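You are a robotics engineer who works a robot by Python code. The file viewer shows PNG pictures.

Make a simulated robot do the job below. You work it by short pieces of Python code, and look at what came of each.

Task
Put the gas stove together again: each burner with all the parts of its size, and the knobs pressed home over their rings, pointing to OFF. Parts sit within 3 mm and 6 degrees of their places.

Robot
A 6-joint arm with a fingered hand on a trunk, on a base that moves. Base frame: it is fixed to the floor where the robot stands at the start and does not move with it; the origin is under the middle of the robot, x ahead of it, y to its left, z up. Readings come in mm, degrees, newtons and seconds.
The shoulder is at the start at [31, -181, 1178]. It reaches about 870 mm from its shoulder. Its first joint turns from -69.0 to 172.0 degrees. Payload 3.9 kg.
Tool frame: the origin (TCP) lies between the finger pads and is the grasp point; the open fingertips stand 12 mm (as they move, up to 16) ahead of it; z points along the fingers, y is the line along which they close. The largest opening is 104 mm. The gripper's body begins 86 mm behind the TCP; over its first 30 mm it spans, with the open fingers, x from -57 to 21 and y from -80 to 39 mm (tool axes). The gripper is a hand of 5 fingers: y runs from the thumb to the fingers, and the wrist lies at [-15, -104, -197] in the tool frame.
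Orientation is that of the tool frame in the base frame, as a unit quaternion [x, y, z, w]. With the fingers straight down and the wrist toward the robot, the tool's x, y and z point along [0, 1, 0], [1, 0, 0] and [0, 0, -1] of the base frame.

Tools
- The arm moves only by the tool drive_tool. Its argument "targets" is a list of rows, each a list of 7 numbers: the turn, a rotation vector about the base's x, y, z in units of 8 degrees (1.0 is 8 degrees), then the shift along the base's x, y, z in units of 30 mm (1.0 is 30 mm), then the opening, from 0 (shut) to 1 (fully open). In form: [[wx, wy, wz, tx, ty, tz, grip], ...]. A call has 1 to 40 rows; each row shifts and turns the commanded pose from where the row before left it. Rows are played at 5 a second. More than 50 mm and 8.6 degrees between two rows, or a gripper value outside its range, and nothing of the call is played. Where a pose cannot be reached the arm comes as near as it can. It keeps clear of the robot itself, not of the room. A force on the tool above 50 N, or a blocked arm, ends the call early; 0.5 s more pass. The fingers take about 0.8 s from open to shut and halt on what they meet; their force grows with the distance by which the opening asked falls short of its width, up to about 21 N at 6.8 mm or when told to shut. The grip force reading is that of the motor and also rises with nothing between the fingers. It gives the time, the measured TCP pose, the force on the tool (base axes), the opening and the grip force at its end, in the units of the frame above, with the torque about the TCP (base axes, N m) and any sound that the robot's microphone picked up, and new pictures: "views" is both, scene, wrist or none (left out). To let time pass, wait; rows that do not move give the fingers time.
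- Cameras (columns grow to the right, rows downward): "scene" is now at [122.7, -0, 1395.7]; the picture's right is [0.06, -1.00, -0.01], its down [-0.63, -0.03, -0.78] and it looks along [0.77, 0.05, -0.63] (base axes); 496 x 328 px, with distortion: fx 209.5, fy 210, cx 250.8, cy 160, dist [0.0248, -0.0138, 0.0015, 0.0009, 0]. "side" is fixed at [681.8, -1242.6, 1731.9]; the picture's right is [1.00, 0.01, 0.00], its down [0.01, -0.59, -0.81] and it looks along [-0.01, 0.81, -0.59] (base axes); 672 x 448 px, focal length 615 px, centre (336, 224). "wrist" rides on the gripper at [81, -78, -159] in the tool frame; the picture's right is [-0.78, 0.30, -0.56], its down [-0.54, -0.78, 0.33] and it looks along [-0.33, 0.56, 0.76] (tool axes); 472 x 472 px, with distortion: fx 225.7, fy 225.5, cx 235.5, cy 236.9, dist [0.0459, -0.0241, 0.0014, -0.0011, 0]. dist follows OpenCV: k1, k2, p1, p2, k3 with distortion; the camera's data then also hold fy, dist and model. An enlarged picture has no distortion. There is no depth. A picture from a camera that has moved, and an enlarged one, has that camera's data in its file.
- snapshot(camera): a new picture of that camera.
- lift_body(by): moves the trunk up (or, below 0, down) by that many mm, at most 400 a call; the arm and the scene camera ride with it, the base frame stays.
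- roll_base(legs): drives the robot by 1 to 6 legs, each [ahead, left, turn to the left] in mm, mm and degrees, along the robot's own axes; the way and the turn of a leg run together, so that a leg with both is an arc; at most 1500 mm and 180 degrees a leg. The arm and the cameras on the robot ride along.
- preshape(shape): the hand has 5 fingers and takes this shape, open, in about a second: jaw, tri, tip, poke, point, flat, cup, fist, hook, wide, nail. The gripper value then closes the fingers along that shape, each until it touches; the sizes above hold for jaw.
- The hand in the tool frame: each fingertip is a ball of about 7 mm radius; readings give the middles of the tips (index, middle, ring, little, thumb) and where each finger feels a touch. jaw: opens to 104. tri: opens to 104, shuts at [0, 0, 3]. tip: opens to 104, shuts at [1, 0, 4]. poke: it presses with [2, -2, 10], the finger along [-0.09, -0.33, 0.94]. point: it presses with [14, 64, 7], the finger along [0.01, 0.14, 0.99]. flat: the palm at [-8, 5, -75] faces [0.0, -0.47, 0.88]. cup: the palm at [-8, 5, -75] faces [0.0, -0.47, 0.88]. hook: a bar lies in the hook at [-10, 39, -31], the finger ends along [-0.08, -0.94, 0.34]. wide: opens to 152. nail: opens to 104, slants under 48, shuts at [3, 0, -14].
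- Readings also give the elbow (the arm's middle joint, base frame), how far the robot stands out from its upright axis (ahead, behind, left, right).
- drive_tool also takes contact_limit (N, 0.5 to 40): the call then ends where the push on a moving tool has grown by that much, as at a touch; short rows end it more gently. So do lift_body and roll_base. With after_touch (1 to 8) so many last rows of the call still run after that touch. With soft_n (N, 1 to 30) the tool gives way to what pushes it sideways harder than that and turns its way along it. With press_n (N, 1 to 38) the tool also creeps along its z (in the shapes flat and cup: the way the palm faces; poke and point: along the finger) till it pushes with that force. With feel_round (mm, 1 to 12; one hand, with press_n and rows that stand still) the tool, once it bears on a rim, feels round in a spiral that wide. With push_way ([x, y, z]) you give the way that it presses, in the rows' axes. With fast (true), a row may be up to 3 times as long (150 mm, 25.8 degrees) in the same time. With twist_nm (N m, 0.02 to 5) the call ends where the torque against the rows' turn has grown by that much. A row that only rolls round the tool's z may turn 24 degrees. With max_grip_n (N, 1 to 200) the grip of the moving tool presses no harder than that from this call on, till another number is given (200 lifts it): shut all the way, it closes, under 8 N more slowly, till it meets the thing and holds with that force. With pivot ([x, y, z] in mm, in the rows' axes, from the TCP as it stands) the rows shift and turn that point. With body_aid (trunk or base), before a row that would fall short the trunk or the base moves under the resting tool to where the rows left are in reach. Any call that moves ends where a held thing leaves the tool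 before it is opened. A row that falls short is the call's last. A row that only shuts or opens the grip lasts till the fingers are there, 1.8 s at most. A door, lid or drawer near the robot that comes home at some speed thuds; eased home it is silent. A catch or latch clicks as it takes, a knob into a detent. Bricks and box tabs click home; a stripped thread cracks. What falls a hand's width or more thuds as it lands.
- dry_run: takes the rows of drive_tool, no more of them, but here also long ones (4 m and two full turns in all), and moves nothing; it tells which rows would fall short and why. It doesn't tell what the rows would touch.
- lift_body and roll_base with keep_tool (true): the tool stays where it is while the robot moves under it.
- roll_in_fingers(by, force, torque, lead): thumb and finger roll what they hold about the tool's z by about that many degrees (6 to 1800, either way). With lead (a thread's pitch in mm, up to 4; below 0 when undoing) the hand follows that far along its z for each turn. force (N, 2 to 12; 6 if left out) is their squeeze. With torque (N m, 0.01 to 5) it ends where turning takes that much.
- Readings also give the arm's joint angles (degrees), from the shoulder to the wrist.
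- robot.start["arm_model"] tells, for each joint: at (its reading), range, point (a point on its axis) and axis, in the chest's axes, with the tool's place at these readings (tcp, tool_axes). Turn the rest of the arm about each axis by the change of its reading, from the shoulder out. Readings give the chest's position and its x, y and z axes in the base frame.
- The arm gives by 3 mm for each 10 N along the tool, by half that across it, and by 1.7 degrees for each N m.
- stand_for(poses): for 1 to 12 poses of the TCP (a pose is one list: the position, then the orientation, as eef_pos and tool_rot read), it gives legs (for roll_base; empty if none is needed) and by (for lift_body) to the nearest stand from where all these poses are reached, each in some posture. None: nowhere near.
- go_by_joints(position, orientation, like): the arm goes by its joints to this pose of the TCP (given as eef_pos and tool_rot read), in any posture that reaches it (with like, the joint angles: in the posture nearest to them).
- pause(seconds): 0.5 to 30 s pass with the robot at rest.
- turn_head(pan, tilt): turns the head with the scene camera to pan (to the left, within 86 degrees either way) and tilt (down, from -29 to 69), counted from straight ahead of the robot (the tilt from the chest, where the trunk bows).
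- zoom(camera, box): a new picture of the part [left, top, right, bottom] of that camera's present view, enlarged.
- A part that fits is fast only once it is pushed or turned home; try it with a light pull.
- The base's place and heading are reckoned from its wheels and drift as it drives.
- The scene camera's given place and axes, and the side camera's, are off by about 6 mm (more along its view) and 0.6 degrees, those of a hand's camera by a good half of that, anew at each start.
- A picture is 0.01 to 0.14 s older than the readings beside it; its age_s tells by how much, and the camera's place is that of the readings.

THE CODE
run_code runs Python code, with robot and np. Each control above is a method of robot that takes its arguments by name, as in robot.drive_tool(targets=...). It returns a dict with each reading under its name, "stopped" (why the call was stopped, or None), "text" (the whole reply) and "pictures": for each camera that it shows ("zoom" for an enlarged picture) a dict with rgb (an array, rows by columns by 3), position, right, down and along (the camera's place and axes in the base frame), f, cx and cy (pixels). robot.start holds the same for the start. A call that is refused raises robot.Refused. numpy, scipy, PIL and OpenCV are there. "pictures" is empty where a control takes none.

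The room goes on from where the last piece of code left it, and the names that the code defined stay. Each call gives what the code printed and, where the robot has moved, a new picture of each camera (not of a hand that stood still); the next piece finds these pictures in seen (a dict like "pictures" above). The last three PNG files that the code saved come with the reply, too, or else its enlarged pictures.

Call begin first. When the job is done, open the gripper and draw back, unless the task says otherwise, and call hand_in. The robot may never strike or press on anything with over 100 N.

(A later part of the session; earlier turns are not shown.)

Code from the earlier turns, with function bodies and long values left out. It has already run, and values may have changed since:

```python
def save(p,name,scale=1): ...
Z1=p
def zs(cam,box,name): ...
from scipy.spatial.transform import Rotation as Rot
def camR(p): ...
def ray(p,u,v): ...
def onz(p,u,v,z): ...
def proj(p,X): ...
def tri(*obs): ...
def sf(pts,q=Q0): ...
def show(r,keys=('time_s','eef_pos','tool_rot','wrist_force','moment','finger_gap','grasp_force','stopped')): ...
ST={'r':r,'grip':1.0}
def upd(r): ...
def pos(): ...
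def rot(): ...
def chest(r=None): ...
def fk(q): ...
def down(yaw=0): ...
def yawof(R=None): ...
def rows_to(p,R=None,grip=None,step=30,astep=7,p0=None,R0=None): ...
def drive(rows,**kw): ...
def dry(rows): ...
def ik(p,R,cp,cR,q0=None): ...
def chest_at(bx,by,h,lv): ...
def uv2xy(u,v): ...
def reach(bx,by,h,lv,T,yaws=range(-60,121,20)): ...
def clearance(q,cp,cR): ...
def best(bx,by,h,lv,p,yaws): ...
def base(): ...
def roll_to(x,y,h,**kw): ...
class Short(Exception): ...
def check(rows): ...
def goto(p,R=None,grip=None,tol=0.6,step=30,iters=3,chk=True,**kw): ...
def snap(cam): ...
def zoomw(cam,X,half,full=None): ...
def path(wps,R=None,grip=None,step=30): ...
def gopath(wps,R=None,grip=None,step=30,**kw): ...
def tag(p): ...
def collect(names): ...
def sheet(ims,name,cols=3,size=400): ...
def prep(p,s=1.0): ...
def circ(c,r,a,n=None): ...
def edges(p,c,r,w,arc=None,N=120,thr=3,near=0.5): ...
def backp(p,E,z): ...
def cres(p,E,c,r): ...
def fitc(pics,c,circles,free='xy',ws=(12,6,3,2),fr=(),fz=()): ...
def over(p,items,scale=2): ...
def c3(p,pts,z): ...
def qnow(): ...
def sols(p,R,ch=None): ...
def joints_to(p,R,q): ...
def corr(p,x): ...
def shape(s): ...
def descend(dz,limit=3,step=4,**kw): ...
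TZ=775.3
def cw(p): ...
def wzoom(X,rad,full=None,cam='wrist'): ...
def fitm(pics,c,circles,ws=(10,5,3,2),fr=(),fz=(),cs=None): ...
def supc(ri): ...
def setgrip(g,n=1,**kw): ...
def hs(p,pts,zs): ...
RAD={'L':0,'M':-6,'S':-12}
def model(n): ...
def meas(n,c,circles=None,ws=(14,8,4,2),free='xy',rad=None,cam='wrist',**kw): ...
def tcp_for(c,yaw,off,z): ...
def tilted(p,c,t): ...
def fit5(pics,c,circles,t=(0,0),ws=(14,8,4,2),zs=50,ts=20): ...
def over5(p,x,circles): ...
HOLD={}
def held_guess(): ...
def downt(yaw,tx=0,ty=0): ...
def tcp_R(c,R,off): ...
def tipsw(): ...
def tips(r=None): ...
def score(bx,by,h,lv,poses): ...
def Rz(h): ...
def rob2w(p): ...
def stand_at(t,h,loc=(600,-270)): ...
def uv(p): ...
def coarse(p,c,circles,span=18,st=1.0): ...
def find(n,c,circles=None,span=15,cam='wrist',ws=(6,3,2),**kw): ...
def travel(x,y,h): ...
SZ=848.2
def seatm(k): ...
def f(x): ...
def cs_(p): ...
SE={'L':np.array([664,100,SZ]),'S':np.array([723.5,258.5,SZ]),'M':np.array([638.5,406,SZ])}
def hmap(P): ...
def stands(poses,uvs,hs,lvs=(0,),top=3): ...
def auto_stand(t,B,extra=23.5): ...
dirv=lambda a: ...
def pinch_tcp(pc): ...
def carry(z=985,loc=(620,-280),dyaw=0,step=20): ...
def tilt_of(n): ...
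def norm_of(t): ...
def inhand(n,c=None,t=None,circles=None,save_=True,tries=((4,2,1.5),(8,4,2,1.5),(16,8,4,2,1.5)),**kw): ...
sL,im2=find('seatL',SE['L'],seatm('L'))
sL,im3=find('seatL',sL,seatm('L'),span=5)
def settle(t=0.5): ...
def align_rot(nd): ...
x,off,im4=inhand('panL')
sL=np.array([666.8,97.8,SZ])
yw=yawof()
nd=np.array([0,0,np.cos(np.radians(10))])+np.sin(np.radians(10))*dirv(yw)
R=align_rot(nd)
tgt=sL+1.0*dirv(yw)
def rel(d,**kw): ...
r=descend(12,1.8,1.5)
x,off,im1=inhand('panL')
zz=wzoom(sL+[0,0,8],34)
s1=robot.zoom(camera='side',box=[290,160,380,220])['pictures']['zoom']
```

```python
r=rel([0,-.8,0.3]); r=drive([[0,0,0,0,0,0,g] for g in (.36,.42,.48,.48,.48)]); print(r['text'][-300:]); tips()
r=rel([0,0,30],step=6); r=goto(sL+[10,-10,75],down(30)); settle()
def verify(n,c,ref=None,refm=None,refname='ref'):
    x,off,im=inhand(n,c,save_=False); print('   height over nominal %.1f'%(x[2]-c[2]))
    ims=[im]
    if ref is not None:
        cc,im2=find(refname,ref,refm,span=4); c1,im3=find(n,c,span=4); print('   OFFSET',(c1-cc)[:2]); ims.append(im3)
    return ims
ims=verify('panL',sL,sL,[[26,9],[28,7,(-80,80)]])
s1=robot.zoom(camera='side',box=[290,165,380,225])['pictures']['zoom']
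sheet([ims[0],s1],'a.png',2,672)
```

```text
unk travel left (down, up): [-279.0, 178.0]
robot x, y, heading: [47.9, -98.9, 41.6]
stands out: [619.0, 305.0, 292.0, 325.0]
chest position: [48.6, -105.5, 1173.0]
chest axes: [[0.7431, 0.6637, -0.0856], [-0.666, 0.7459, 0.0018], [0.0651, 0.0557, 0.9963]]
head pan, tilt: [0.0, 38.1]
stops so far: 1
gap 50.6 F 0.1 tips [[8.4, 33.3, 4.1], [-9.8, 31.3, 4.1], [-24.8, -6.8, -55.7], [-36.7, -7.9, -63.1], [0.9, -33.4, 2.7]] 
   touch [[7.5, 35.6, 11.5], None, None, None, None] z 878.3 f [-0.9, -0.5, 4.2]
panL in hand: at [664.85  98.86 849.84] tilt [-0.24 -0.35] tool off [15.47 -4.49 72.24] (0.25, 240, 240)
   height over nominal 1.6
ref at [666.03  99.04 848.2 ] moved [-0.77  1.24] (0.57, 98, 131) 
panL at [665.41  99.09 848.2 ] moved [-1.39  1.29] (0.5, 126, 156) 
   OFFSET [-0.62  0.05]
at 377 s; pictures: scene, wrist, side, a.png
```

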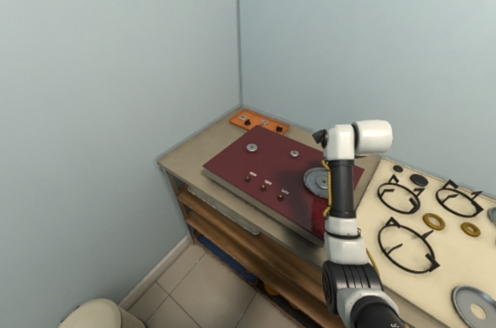

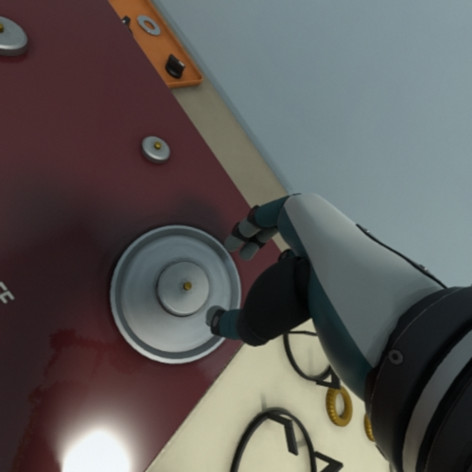

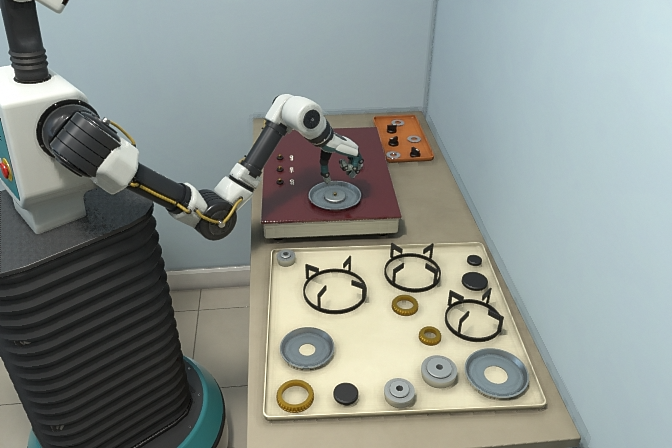

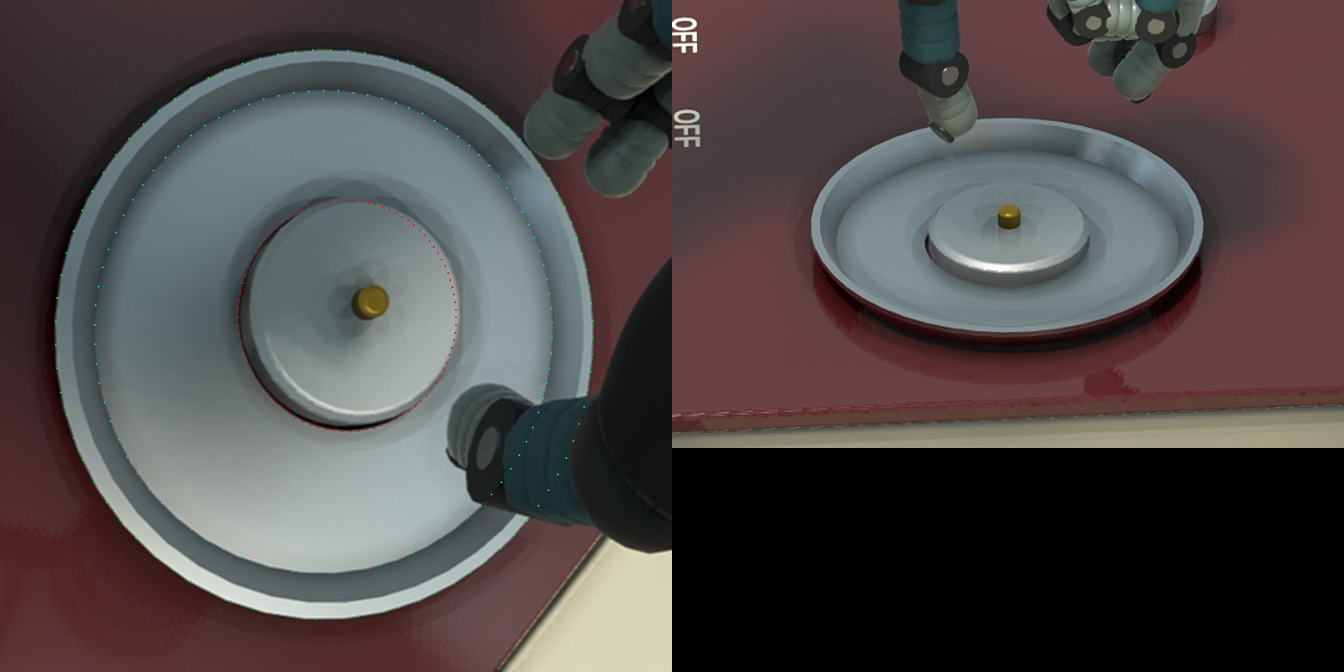

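```python
for u_,v_ in [(20,415),(37,45),(650,390),(510,32)]: X=onz(cs_(Z1),u_,v_,785); print(X,uv(X))
r=carry(z=960,step=30); shape('wide'); setgrip(.85)
c=np.array([610.5,-357.5,TZ]); travel(*auto_stand(c,(40,-100),26))
yaw=48
r=goto(tcp_for(c,yaw,(-4,0),830),down(yaw)); settle()
c,im1=find('panS',c,fr=[0,1,2])
r=goto(tcp_for(c,yaw,(-4,0),797),down(yaw)); settle()
c,im2=find('panS',c,span=4)
r=rel(tcp_for(c,yaw,(-4,0),790)-pos()); r=descend(pos()[2]-784.5,2,1.5); show(r); tips(); print(tipsw()-c)
sheet([im1,im2],'a.png',2,600)
```

```text
[ 539.3  -527.91  785.  ] [ 479.16 -583.09]
[507.02 -38.18 785.  ] [499.96 -92.71]
[1063.87 -497.77  785.  ] [1003.94 -609.78]
[1036.41   -9.29  785.  ] [1029.39 -121.17]
base [ 53.6 -96.9   1.8]
panS at [ 614.1  -357.31  775.3 ] moved [3.6  0.19] (0.21, 255, 265) [[16.84, 1.7], [56.29, 9.9], [47.68, 1.7]]
panS at [ 612.74 -356.01  775.3 ] moved [-1.36  1.3 ] (0.29, 153, 177) 
{'time_s': 393.2, 'eef_pos': [608.9, -352.8, 782.6], 'tool_rot': [0.361, 0.933, 0.001, 0.004], 'wrist_force': [0.3, 0.3, -0.1], 'moment': [0.01, 0.0, 0.02], 'finger_gap': 131.0, 'grasp_force': 0.0, 'stopped': None}
gap 131.0 F 0.0 tips [[5.8, 70.9, -5.0], [-10.4, 71.5, -3.9], [-27.0, 72.8, -7.7], [-42.6, 68.3, -28.4], [1.0, -71.8, -6.6]] 
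   touch None z 782.6 f [0.3, 0.3, -0.1]
[[ 39.55  59.55  12.6 ]
 [ 51.94  49.09  11.61]
 [ 65.06  38.89  15.53]
 [ 73.4   25.08  36.31]
 [-52.96 -49.21  13.55]]
at 393 s; pictures: scene, wrist, side, a.png
```

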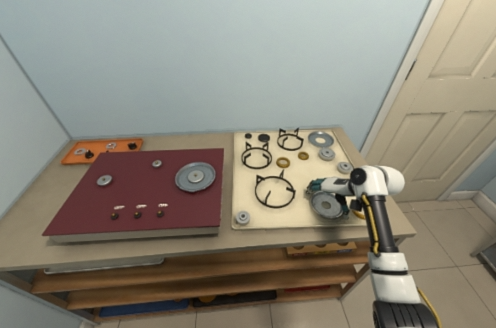

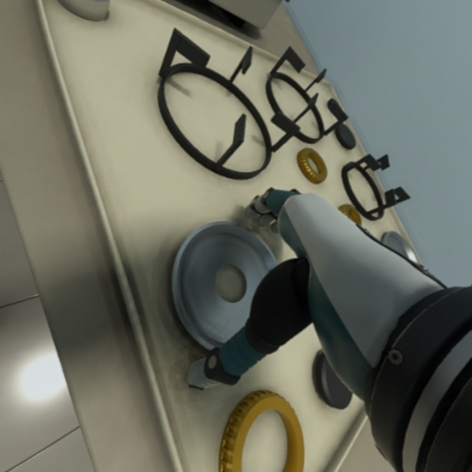

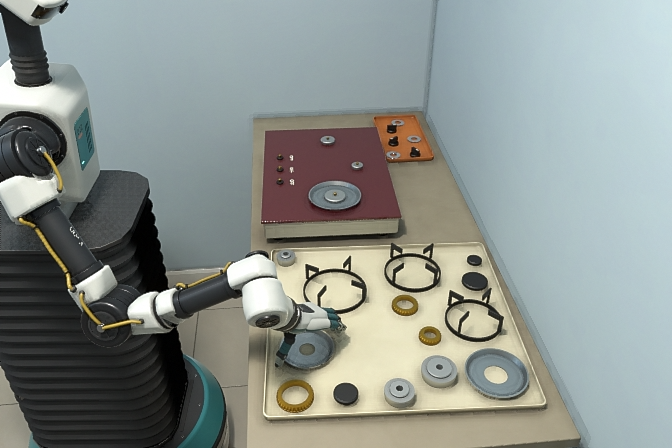

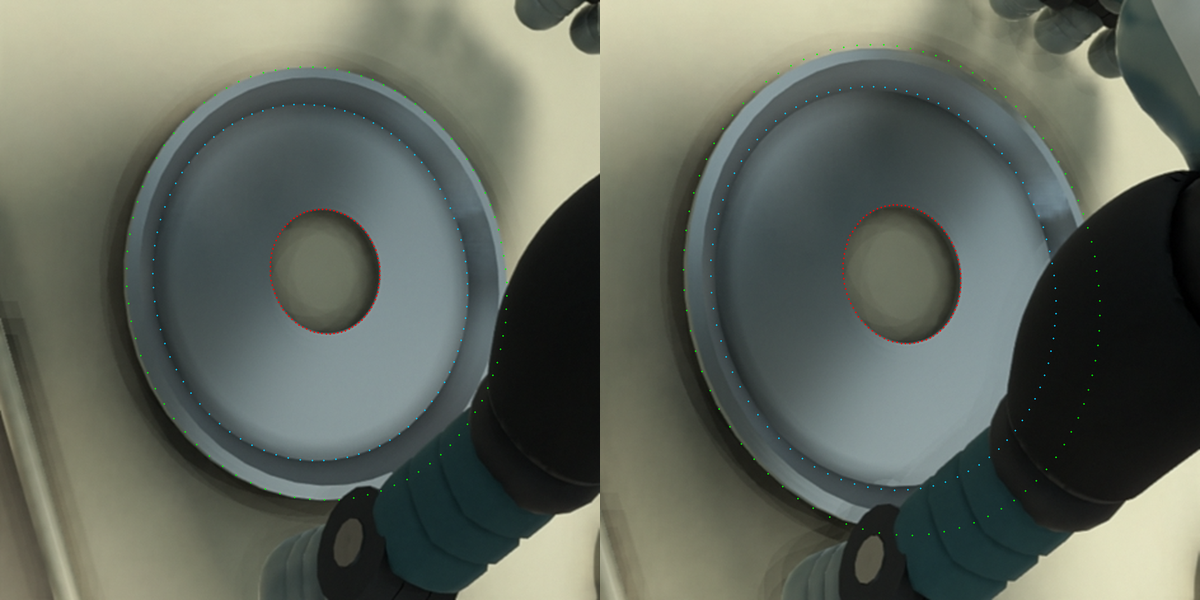

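```python
def model(n):
    d=RAD[n[-1]]; k=n[:-1]
    if k=='pan': return [[28.85+d,1.7],[68.1+d,9.9],[59.5+d,1.7,(90,270)]]
    if k=='head': return [[35.3+d,17],[24+d,21],[6,21]]
    if k=='cr': return [[25.8+d,12],[33.0+d,12],[36+d,0,(-60,60)]]
    if k=='cap': return [[27.5+d,12],[30+d,10],[30+d,3,(-50,50)]]
r=rel([0,0,1.8]); settle(); print(pos())
r=drive([[0,0,0,0,0,0,g] for g in (.80,.76,.72,.68,.62,.62,.62)],max_grip_n=8); tips(); print(tipsw()[:,2]-TZ)
x,off,im1=inhand('panS',c)
r=rel([0,0,8],step=1.6); settle(1); tips()
if not r['stopped']:
    x,off,im1=inhand('panS'); r=settle(5); tips(); print(r['mean force']); x,off,im2=inhand('panS')
    sheet([im1,im2],'a.png',2,600)
```

```text
[ 610.9 -353.2  785. ]
gap 105.9 F 8.1 tips [[6.1, 59.4, 2.7], [-11.2, 59.7, 2.4], [-27.7, 56.0, 0.0], [-42.9, 50.9, -17.1], [0.1, -59.8, 1.3]] 
   touch [[4.9, 54.8, 2.5], [-11.3, 54.7, 2.9], [-25.5, 52.3, 2.6], None, [-1.4, -55.5, 1.7]] z 787.7 f [1.4, 1.4, 3.8]
[10.14 10.5  12.93 30.04 10.64]
panS in hand: at [ 614.49 -354.4   774.96] tilt [ 0.18 -1.46] tool off [-4.9  -0.19 12.76] (0.21, 173, 173)
gap 92.6 F 0.0 tips [[6.3, 54.6, 4.3], [-11.1, 54.1, 4.0], [-27.5, 54.8, 0.9], [-42.3, 53.3, -17.5], [0.4, -54.7, 2.1]] 
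   touch None z 793.9 f [0.2, -0.3, 0.5]
panS in hand: at [ 614.28 -360.94  781.1 ] tilt [-0.42 -1.78] tool off [-8.11 -4.15 12.82] (0.36, 44, 44)
gap 92.6 F 0.2 tips [[6.3, 54.6, 4.3], [-11.1, 54.1, 4.0], [-27.5, 54.8, 0.9], [-42.3, 53.3, -17.5], [0.4, -54.7, 2.1]] 
   touch None z 793.9 f [0.1, -0.4, 0.4]
[-0.03, 0.05, 0.03]
panS in hand: at [ 609.01 -366.49  779.83] tilt [ 0.52 -3.6 ] tool off [ -7.95 -11.81  14.06] (0.37, 63, 65)
at 405 s; pictures: scene, wrist, side, a.png
```

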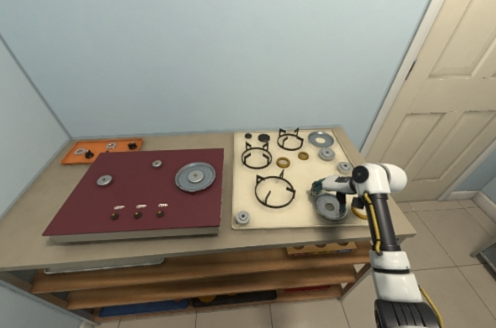

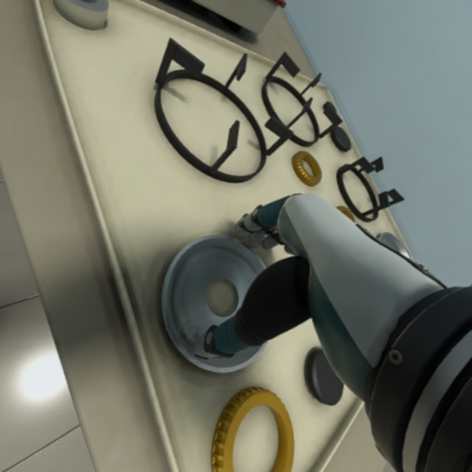

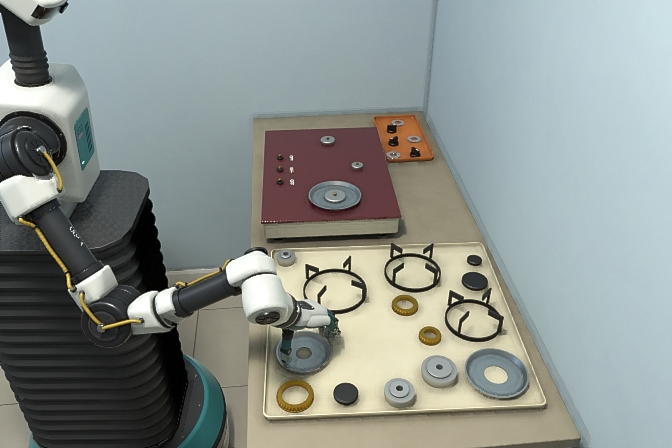

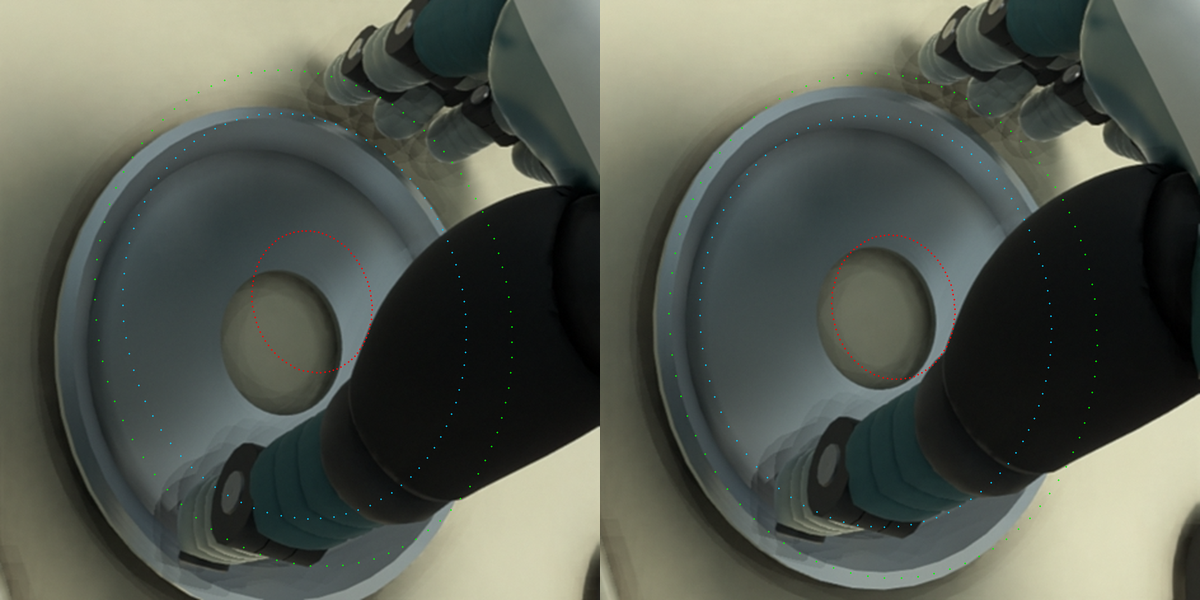

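```python
r=rel([0,0,15]); r=setgrip(.85,2,max_grip_n=12); settle()
c,im1=find('panS',[605,-366,TZ],span=12)
R=downt(yaw,-0.6)
r=goto(tcp_for(c,yaw,(-4,0),792),R); settle(); c,im2=find('panS',c,span=4)
r=rel(tcp_for(c,yaw,(-4,0),786)-pos()); r=setgrip(.79,3); 
r=descend(10,2,1.5); show(r); tips(); print(tipsw()[:,2]-TZ)
r=drive([[0,0,0,0,0,0,g] for g in (.76,.73,.70,.66,.62,.62,.62)]); tips(); print(tipsw()[:,2]-TZ)
x,off,im1=inhand('panS',c)
s1=robot.zoom(camera='side',box=[262,315,352,375])['pictures']['zoom']
sheet([im1,s1],'a.png',2,672)
```

```text
STOPPED: stopped in row 2: the held thing left the tool; the commanded pose is now the measured one
panS at [ 605.72 -368.11  775.3 ] moved [ 0.72 -2.11] (0.24, 183, 201) 
panS at [ 605.47 -366.85  775.3 ] moved [-0.25  1.27] (0.25, 168, 194) 
{'time_s': 414.1, 'eef_pos': [603.4, -364.7, 780.2], 'tool_rot': [0.356, 0.934, 0.007, -0.001], 'wrist_force': [0.4, -0.6, 0.0], 'moment': [0.0, -0.01, -0.04], 'finger_gap': 118.5, 'grasp_force': 0.1, 'stopped': "stopped in row 7: the force on the tool changed by as much as was asked; the commanded pose now lies on the row's line, as far along as the tool got"}
gap 118.5 F 0.1 tips [[6.2, 65.6, -2.0], [-11.5, 67.2, 0.4], [-26.9, 67.9, -4.5], [-43.0, 64.0, -24.0], [-0.3, -68.2, -2.8]] 
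   touch None z 780.2 f [0.4, -0.6, 0.0]
[ 7.75  5.25 10.06 29.39  6.85]
gap 103.2 F 11.8 tips [[6.4, 60.0, 2.3], [-10.8, 59.4, 2.9], [-27.0, 56.5, 0.2], [-41.6, 49.9, -15.1], [-0.4, -61.2, 1.4]] 
   touch [[5.0, 54.8, 0.1], [-11.1, 56.7, 3.5], [-26.4, 52.1, -0.6], None, [0.1, -55.2, -0.8]] z 783.7 f [0.5, 0.4, 8.4]
[ 6.83  6.18  8.81 23.99  6.27]
panS in hand: at [ 607.28 -366.17  774.39] tilt [ 0.03 -1.55] tool off [-4.61  0.27  9.31] (0.23, 170, 170)
at 416 s; pictures: scene, wrist, side, a.png
```

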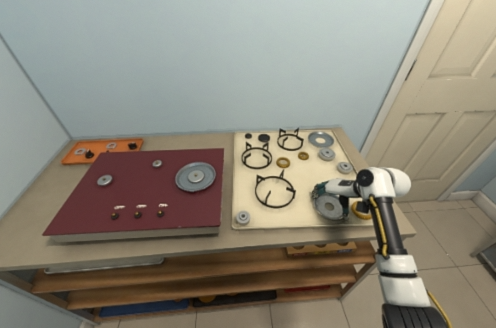

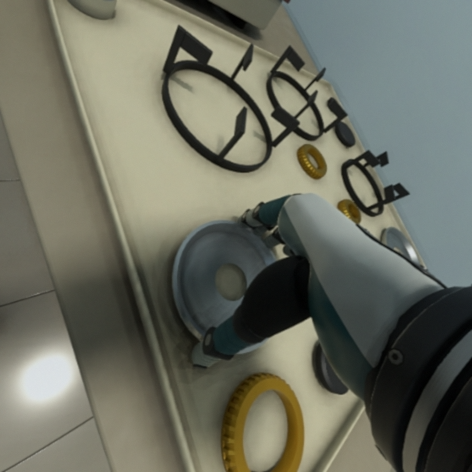

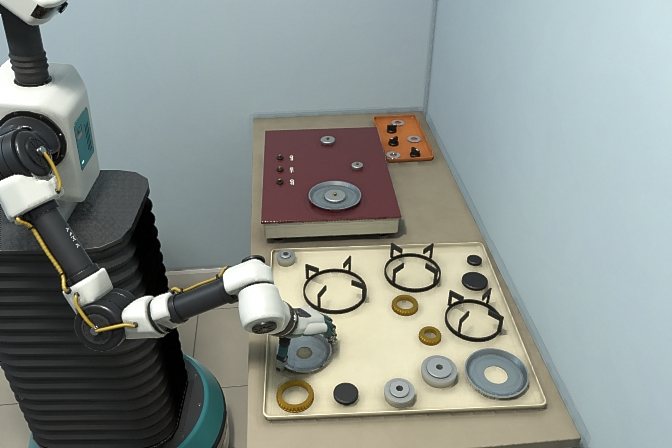

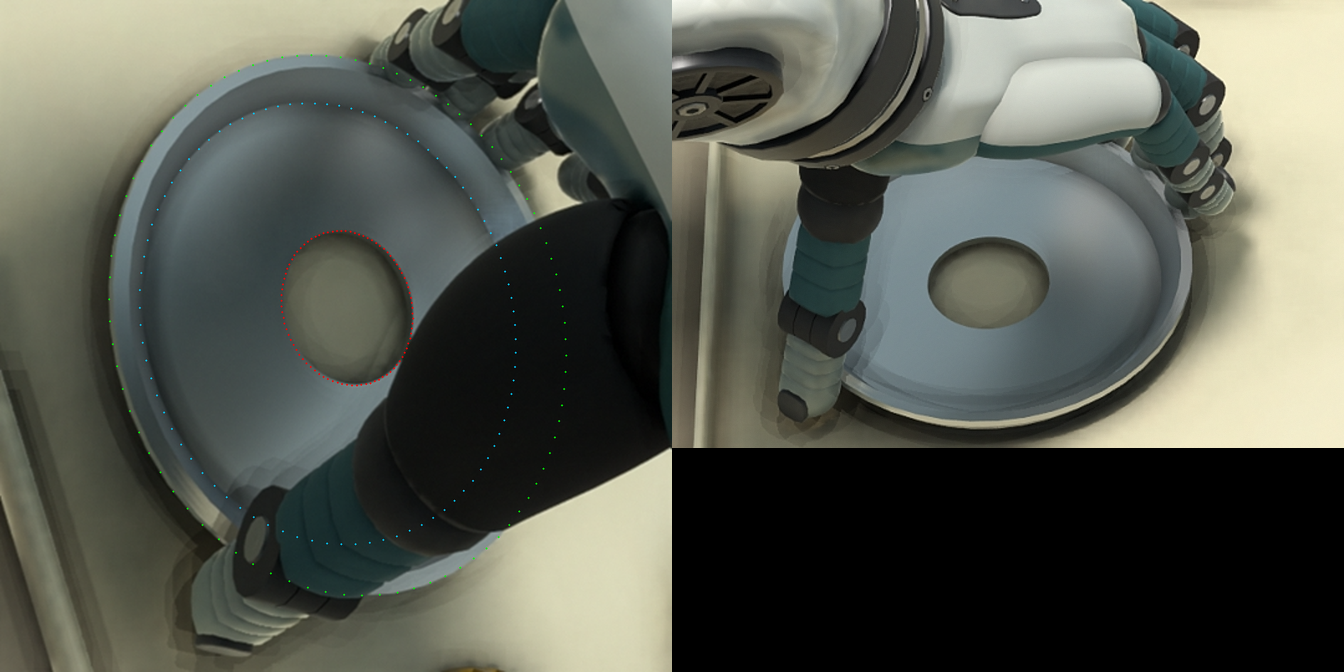

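```python
for i in range(6):
    r=drive([[0,0,0,0,0,1/30,ST['grip']]]*2); tips()
    if r['stopped'] or not r.get('touch'): break
r=settle(1.5); print(r['mean force']); tips()
x,off,im1=inhand('panS')
s1=robot.zoom(camera='side',box=[262,315,352,375])['pictures']['zoom']
sheet([im1,s1],'a.png',2,672)
```

```text
gap 101.6 F 12.0 tips [[6.4, 60.0, 2.3], [-10.8, 60.4, 4.0], [-27.0, 56.5, 0.2], [-42.4, 49.4, -15.0], [0.1, -59.8, 0.6]] 
   touch [[5.3, 55.5, 1.2], [-9.7, 56.1, 2.1], [-25.6, 52.8, -0.1], None, [-0.6, -53.9, -0.7]] z 784.6 f [0.0, 0.5, 4.8]
gap 101.5 F 12.3 tips [[6.4, 60.0, 2.3], [-10.8, 60.4, 4.0], [-27.0, 56.5, 0.2], [-42.3, 49.9, -14.3], [0.1, -59.8, 0.6]] 
   touch [[5.0, 55.3, 0.9], [-10.3, 56.6, 2.2], [-26.1, 51.6, 1.3], None, [-0.8, -53.7, -0.1]] z 785.7 f [0.0, -0.1, 2.7]
gap 101.5 F 12.5 tips [[6.4, 60.0, 2.3], [-10.8, 60.4, 4.0], [-27.0, 56.5, 0.2], [-42.3, 49.4, -16.3], [0.1, -59.8, 0.6]] 
   touch [[4.7, 54.7, 0.8], [-10.7, 55.9, 3.1], [-26.4, 52.3, 1.7], None, [-1.4, -55.0, 0.8]] z 785.9 f [0.5, 0.3, 1.8]
gap 104.0 F 11.8 tips [[6.4, 60.0, 2.3], [-11.0, 60.8, 2.4], [-27.8, 57.0, 1.0], [-41.8, 50.9, -16.1], [1.1, -59.0, 1.5]] 
   touch [[4.6, 55.5, 1.3], [-9.0, 56.3, 2.4], [-26.0, 51.9, 1.8], None, [0.0, -53.3, 4.5]] z 787.4 f [0.7, 0.6, 1.7]
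gap 96.2 F 9.7 tips [[6.1, 52.9, 5.0], [-10.9, 55.2, 4.3], [-26.7, 54.8, 0.1], [-42.8, 50.1, -16.1], [-1.4, -47.6, 5.3]] 
   touch None z 794.4 f [1.3, 0.9, 1.9]
[0.12, 0.17, 0.35]
gap 95.2 F 0.0 tips [[5.8, 53.8, 4.3], [-10.9, 54.5, 4.0], [-26.7, 54.8, 0.1], [-43.7, 52.3, -16.7], [0.1, -55.4, 2.8]] 
   touch None z 789.3 f [-0.3, 0.1, -0.7]
panS in hand: at [ 599.73 -373.31  779.99] tilt [ 0.78 -1.67] tool off [-3.97 -6.81  9.22] (0.36, 51, 51)
at 422 s; pictures: scene, wrist, side, a.png
```

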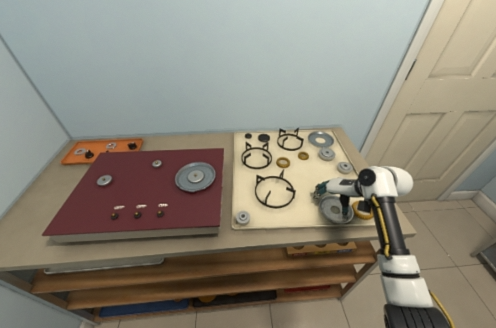

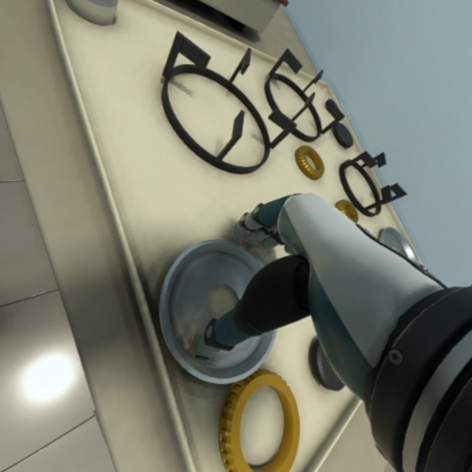

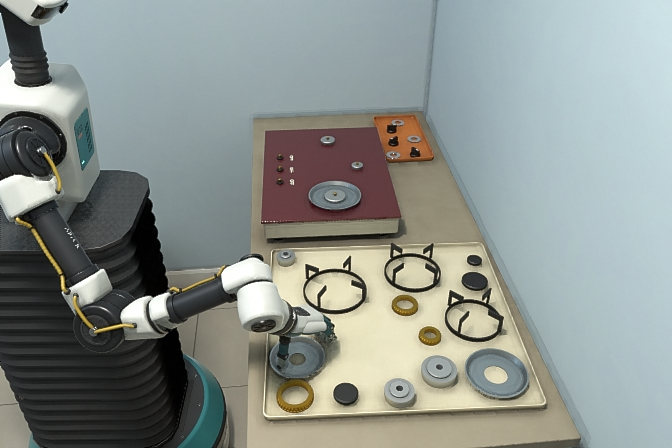

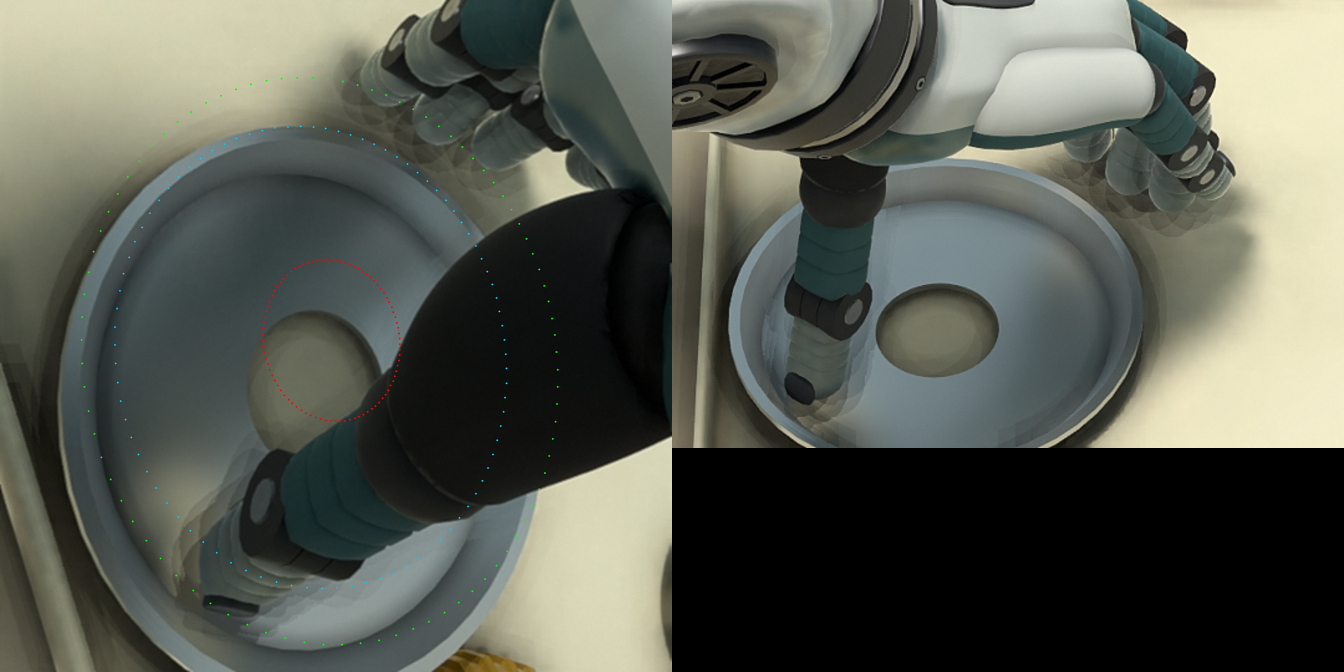

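```python
r=rel([0,0,40],step=10); r=setgrip(.88,2,max_grip_n=200)
settle(); c,im1=find('panS',[594,-380,TZ],span=14); CS=c.copy()
R=downt(10,-12); 
r=goto([700,-340,860],down(10)); r=goto([760,-330,840],R)
th=lambda: tipsw()[4]
print(tipsw()-[0,0,TZ])
r=rel([0,0,-(th()[2]-TZ-14)]); r=descend(14,2,2); show(r); print(th())
r=rel([0,0,-2.5]); r=settle(2); print(r['mean force'],r.get('touch'),r['fingertips'][4])
for d in [(0,-1),(0,-1),(0,-1),(0,-1),(0,1),(0,1),(0,1),(0,1),(0,1)]:
    r=rel([0,3*d[1],0],step=1.5); r=settle(1.5); print(th(),r['mean force'],r.get('touch'))
r=rel([0,0,40],step=10)
```

```text
STOPPED: stopped in row 2: the held thing left the tool; the commanded pose is now the measured one
panS at [ 595.1  -382.56  775.3 ] moved [ 1.1  -2.56] (0.26, 191, 213) 
[[ 827.97 -312.01   86.97]
 [ 831.29 -327.45   84.33]
 [ 833.4  -344.67   88.52]
 [ 829.68 -362.13  107.75]
 [ 684.98 -343.42   56.17]]
{'time_s': 434.0, 'eef_pos': [760.8, -330.4, 788.0], 'tool_rot': [0.638, 0.763, 0.078, 0.062], 'wrist_force': [0.0, -0.1, 1.7], 'moment': [-0.05, 0.08, 0.01], 'finger_gap': 133.4, 'grasp_force': 0.0, 'stopped': "stopped in row 7: the force on the tool changed by as much as was asked; the commanded pose now lies on the row's line, as far along as the tool got"}
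[ 686.64 -343.63  779.59]
[-0.29, 0.69, 3.68] [None, None, None, None, [-0.4, -76.0, -1.5]] [0.2, -75.7, -7.7]
[ 689.24 -344.5   779.37] [-0.53, 1.7, 4.22] [None, None, None, None, [-1.0, -77.0, -1.6]]
[ 689.03 -346.9   780.24] [0.61, 2.75, 4.99] [None, None, None, None, [-1.8, -76.5, -1.7]]
[ 688.3  -350.69  780.87] [0.9, 2.89, 5.02] [None, None, None, None, [-2.8, -77.3, -2.2]]
[ 688.13 -354.26  779.98] [0.34, 2.66, 4.97] [None, None, None, None, [0.9, -76.8, -2.3]]
[ 687.28 -353.    780.08] [0.74, 0.23, 4.95] [None, None, None, None, [-1.2, -77.4, -2.4]]
[ 688.05 -350.54  780.68] [0.59, -2.27, 3.87] [None, None, None, None, [-0.7, -76.6, -2.2]]
[ 686.82 -348.2   779.28] [0.26, -2.52, 4.44] [None, None, None, None, [1.2, -76.4, -1.7]]
[ 687.4  -344.33  777.38] [0.18, -2.26, 4.55] [None, None, None, None, [-0.4, -76.7, -2.0]]
[ 687.56 -343.32  779.96] [-0.3, -2.18, 3.98] [None, None, None, None, [-0.2, -76.2, -1.2]]
at 458 s; pictures: scene, wrist, side, 773_zoom.png
```

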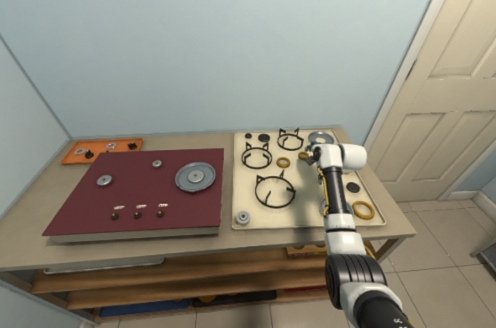

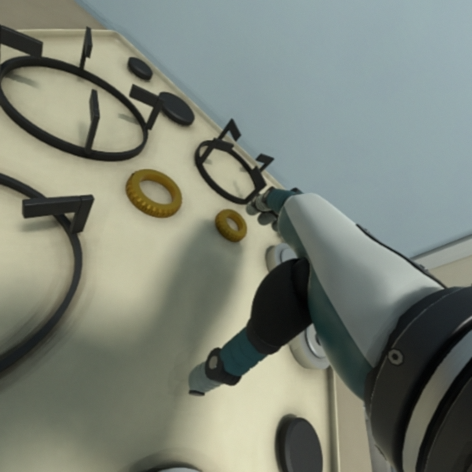

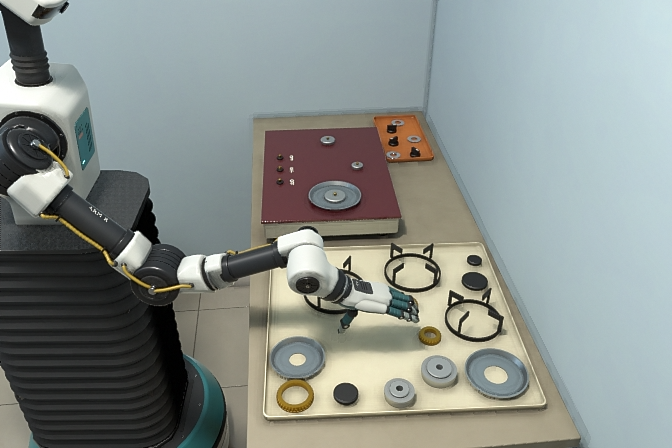

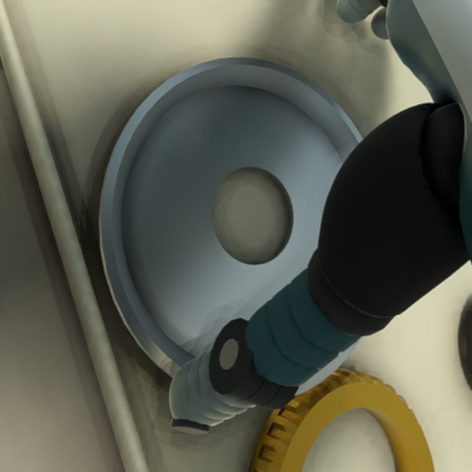

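```python
c=CS.copy(); yaw=56; r=setgrip(.80,2)
r=goto([660,-350,860],down(35)); r=goto(tcp_for(c,yaw,(-4,0),812),down(yaw)); settle()
c,im1=find('panS',c,span=6)
r=goto(tcp_for(c,yaw,(-4,0),791),down(yaw)); settle()
r=descend(pos()[2]-783.0,2,1.5); show(r); tips(); print(tipsw()[:,2]-TZ)
r=drive([[0,0,0,0,0,0,g] for g in (.76,.73,.70,.66,.62,.62,.62,.62)],max_grip_n=3); r=settle(1); tips(); print(r['mean force'],tipsw()[:,2]-TZ)
x,off,im1=inhand('panS',c,zs=1,ts=1)
s1=robot.zoom(camera='side',box=[255,320,345,380])['pictures']['zoom']
sheet([im1,s1],'a.png',2,672)
```

```text
panS at [ 594.43 -385.46  775.3 ] moved [-0.67 -2.89] (0.37, 196, 214) 
{'time_s': 471.5, 'eef_pos': [591.2, -383.0, 781.2], 'tool_rot': [0.297, 0.955, -0.001, 0.002], 'wrist_force': [0.2, 0.6, 0.2], 'moment': [0.02, 0.0, -0.03], 'finger_gap': 121.5, 'grasp_force': 0.1, 'stopped': None}
gap 121.5 F 0.1 tips [[6.5, 67.4, -2.0], [-11.1, 68.4, -1.2], [-27.4, 67.8, -5.4], [-43.7, 64.3, -24.9], [-0.1, -67.7, -3.2]] 
   touch None z 781.2 f [0.2, 0.6, 0.2]
[ 7.82  7.1  11.37 30.95  9.15]
gap 111.0 F 3.3 tips [[5.8, 61.6, 0.7], [-11.2, 62.7, 1.6], [-28.2, 57.8, -0.1], [-43.2, 56.5, -18.9], [0.3, -61.4, 0.7]] 
   touch [[6.2, 55.3, -1.9], [-7.5, 65.9, 8.5], [-24.5, 53.6, -0.3], None, [-1.5, -55.0, -2.1]] z 782.9 f [0.5, 0.6, 0.4]
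[0.07, -0.03, 1.08] [ 6.83  6.    7.78 26.65  6.94]
panS in hand: at [ 594.25 -384.96  774.92] tilt [ 0.06 -0.17] tool off [-4.01 -0.32  8.  ] (0.24, 179, 179)
at 476 s; pictures: scene, wrist, side, a.png
```

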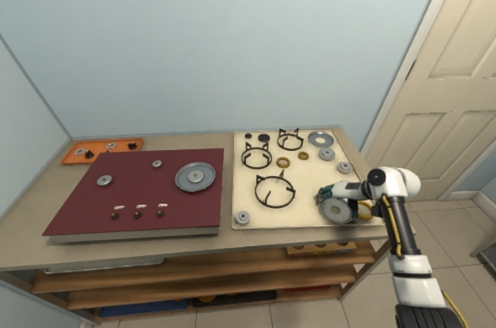

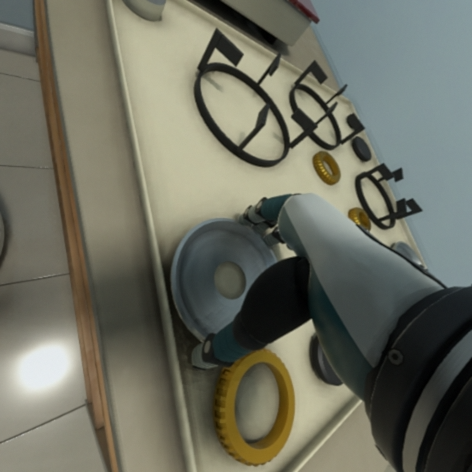

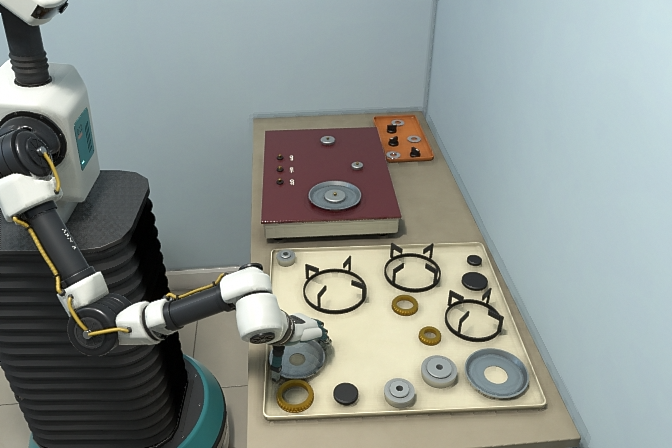

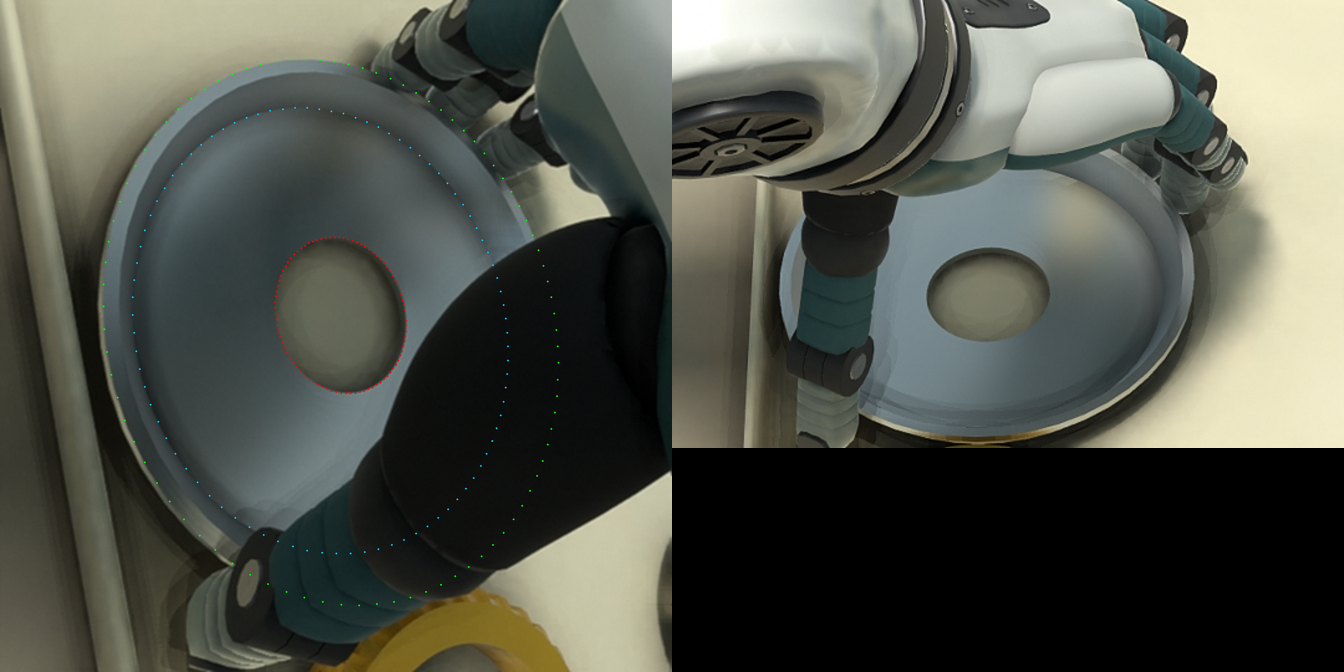

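```python
r=rel([20,25,0.8],step=4); tips()
r=rel([85,10,0],step=6); settle(); tips()
x,off,im1=inhand('panS')
for i in range(5):
    r=drive([[0,0,0,0,0,1/30,ST['grip']]]*2); r=settle(1); tips(); print(r['mean force'])
    if r['stopped'] or not r.get('touch'): break
x,off,im1=inhand('panS')
s1=robot.zoom(camera='side',box=[305,310,395,370])['pictures']['zoom']
sheet([im1,s1],'a.png',2,672)
```

```text
gap 111.0 F 3.2 tips [[5.8, 61.6, 0.7], [-11.2, 62.7, 1.6], [-28.2, 57.8, -0.1], [-43.2, 56.5, -18.9], [0.0, -62.2, 1.3]] 
   touch [[6.2, 55.8, -2.1], None, [-25.0, 53.1, 0.3], None, [-2.1, -55.6, -1.2]] z 782.8 f [0.1, 0.2, 0.1]
gap 108.3 F 2.7 tips [[6.2, 61.8, 0.9], [-11.3, 62.3, 1.8], [-27.8, 57.9, 0.8], [-43.2, 53.9, -17.7], [0.6, -62.3, 0.6]] 
   touch [[5.7, 55.2, -0.7], [-9.8, 55.8, 1.7], [-25.1, 52.5, 1.0], None, [-1.1, -55.0, -0.9]] z 784.7 f [-0.4, 0.3, 0.8]
panS in hand: at [ 699.9  -349.44  775.8 ] tilt [-0.35 -0.47] tool off [-4.31 -0.72  8.92] (0.23, 172, 172)
gap 99.7 F 3.0 tips [[6.2, 61.8, 0.9], [-11.3, 62.3, 1.8], [-27.8, 58.4, 0.1], [-43.2, 53.9, -17.7], [-0.6, -60.8, 1.5]] 
   touch [[5.1, 55.7, 0.3], [-9.8, 56.5, 1.3], [-25.1, 53.1, 0.2], None, [-0.7, -54.1, -0.6]] z 783.9 f [0.1, -0.1, -0.5]
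[-0.23, 0.11, -0.65]
gap 99.7 F 3.1 tips [[6.2, 61.8, 0.9], [-11.3, 62.3, 1.8], [-27.8, 58.4, 0.1], [-43.2, 53.9, -17.7], [-0.6, -60.8, 1.5]] 
   touch [[4.9, 56.2, 0.5], [-10.0, 56.1, 1.6], [-25.0, 52.3, 0.0], None, [-0.5, -55.0, -0.2]] z 786.7 f [0.7, -0.2, -1.0]
[-0.43, 0.11, -0.67]
gap 99.8 F 3.2 tips [[6.2, 61.8, 0.9], [-10.1, 62.2, 1.3], [-27.8, 58.4, 0.1], [-43.2, 53.9, -17.7], [-0.6, -60.8, 1.5]] 
   touch [[6.5, 56.3, 0.1], [-9.5, 55.6, 0.6], [-25.1, 53.2, 0.1], None, [-1.2, -53.4, -1.1]] z 788.8 f [0.2, 0.8, -0.8]
[0.04, 0.18, -0.68]
gap 99.8 F 3.0 tips [[6.2, 61.8, 0.9], [-10.1, 62.2, 1.3], [-27.8, 58.4, 0.1], [-43.2, 53.9, -17.7], [-0.6, -60.8, 1.5]] 
   touch [[6.0, 55.6, -0.1], [-9.1, 56.4, 1.2], [-25.1, 53.2, 0.2], None, [-1.4, -54.3, -0.9]] z 790.5 f [-0.8, -0.5, -1.1]
[0.03, 0.18, -0.5]
gap 99.8 F 3.4 tips [[6.2, 61.8, 0.9], [-10.1, 62.2, 1.3], [-27.8, 58.4, 0.1], [-43.2, 53.9, -17.7], [-0.6, -60.8, 1.5]] 
   touch [[5.8, 55.3, -0.2], [-9.2, 55.6, 0.6], [-25.4, 53.2, -0.2], None, [-1.0, -53.6, -0.4]] z 792.1 f [0.9, -0.2, -0.6]
[-0.01, 0.19, -0.43]
panS in hand: at [ 699.13 -349.37  782.69] tilt [-1.18 -1.97] tool off [-3.75  0.31  9.43] (0.23, 181, 182)
at 491 s; pictures: scene, wrist, side, a.png
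```

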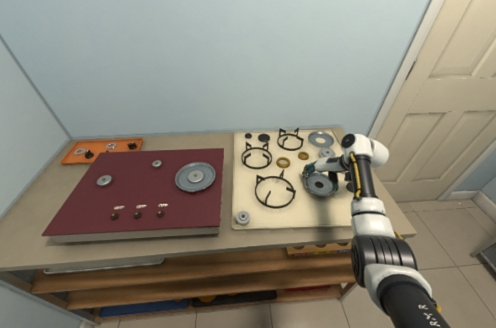

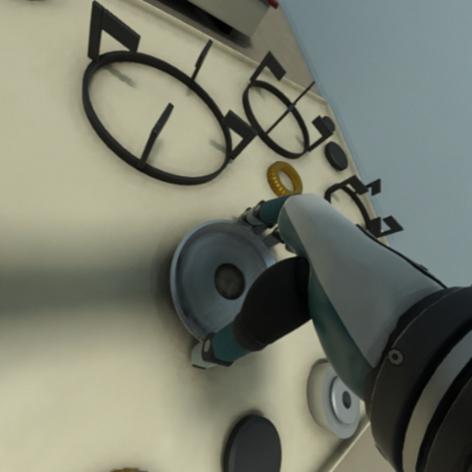

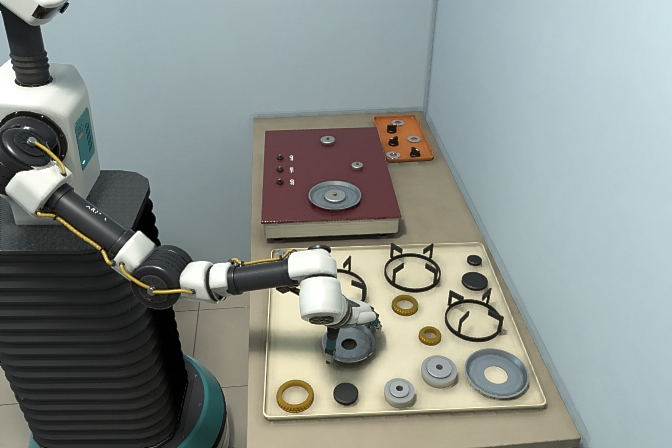

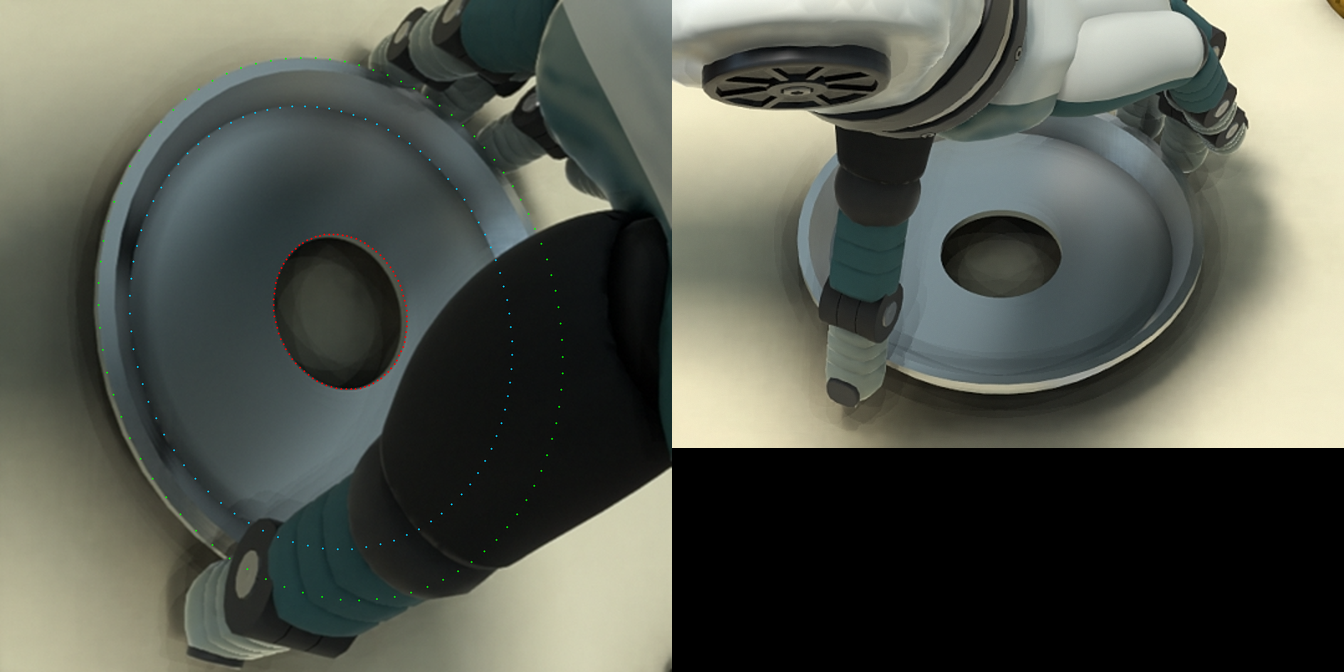

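```python
r=settle(15); tips(); x,off,im1=inhand('panS')
r=rel([0,0,20],step=20); r=rel([20,0,-18],step=20); r=rel([-20,10,0],step=20); r=rel([0,-10,0],step=20); r=settle(3); tips(); x,off,im1=inhand('panS')
sheet([im1],'a.png',1,500)
```

```text
gap 100.4 F 2.9 tips [[6.1, 61.6, 0.3], [-10.9, 61.9, 1.4], [-27.8, 58.4, 0.1], [-43.2, 53.9, -17.7], [0.7, -61.4, 0.6]] 
   touch [[6.2, 54.1, 0.7], [-9.9, 56.1, 1.5], [-25.3, 50.8, 1.1], None, [0.3, -55.3, -0.1]] z 792.1 f [0.3, -0.4, -0.6]
panS in hand: at [ 699.01 -349.85  781.79] tilt [-0.79 -2.24] tool off [-3.87 -0.07 10.33] (0.22, 178, 181)
gap 99.8 F 3.2 tips [[5.9, 61.2, 1.8], [-10.9, 61.9, 1.4], [-27.8, 58.4, 0.1], [-43.2, 53.9, -17.7], [-0.6, -60.9, 1.2]] 
   touch [[6.0, 55.4, 1.3], [-10.0, 55.9, 2.5], [-25.3, 53.5, 0.7], None, [-1.1, -54.6, 1.0]] z 795.1 f [0.1, 0.7, -0.5]
panS in hand: at [ 699.05 -349.48  784.97] tilt [-1.09 -3.65] tool off [-6.38  0.56 10.18] (0.28, 143, 145)
at 512 s; pictures: scene, wrist, side, a.png
```

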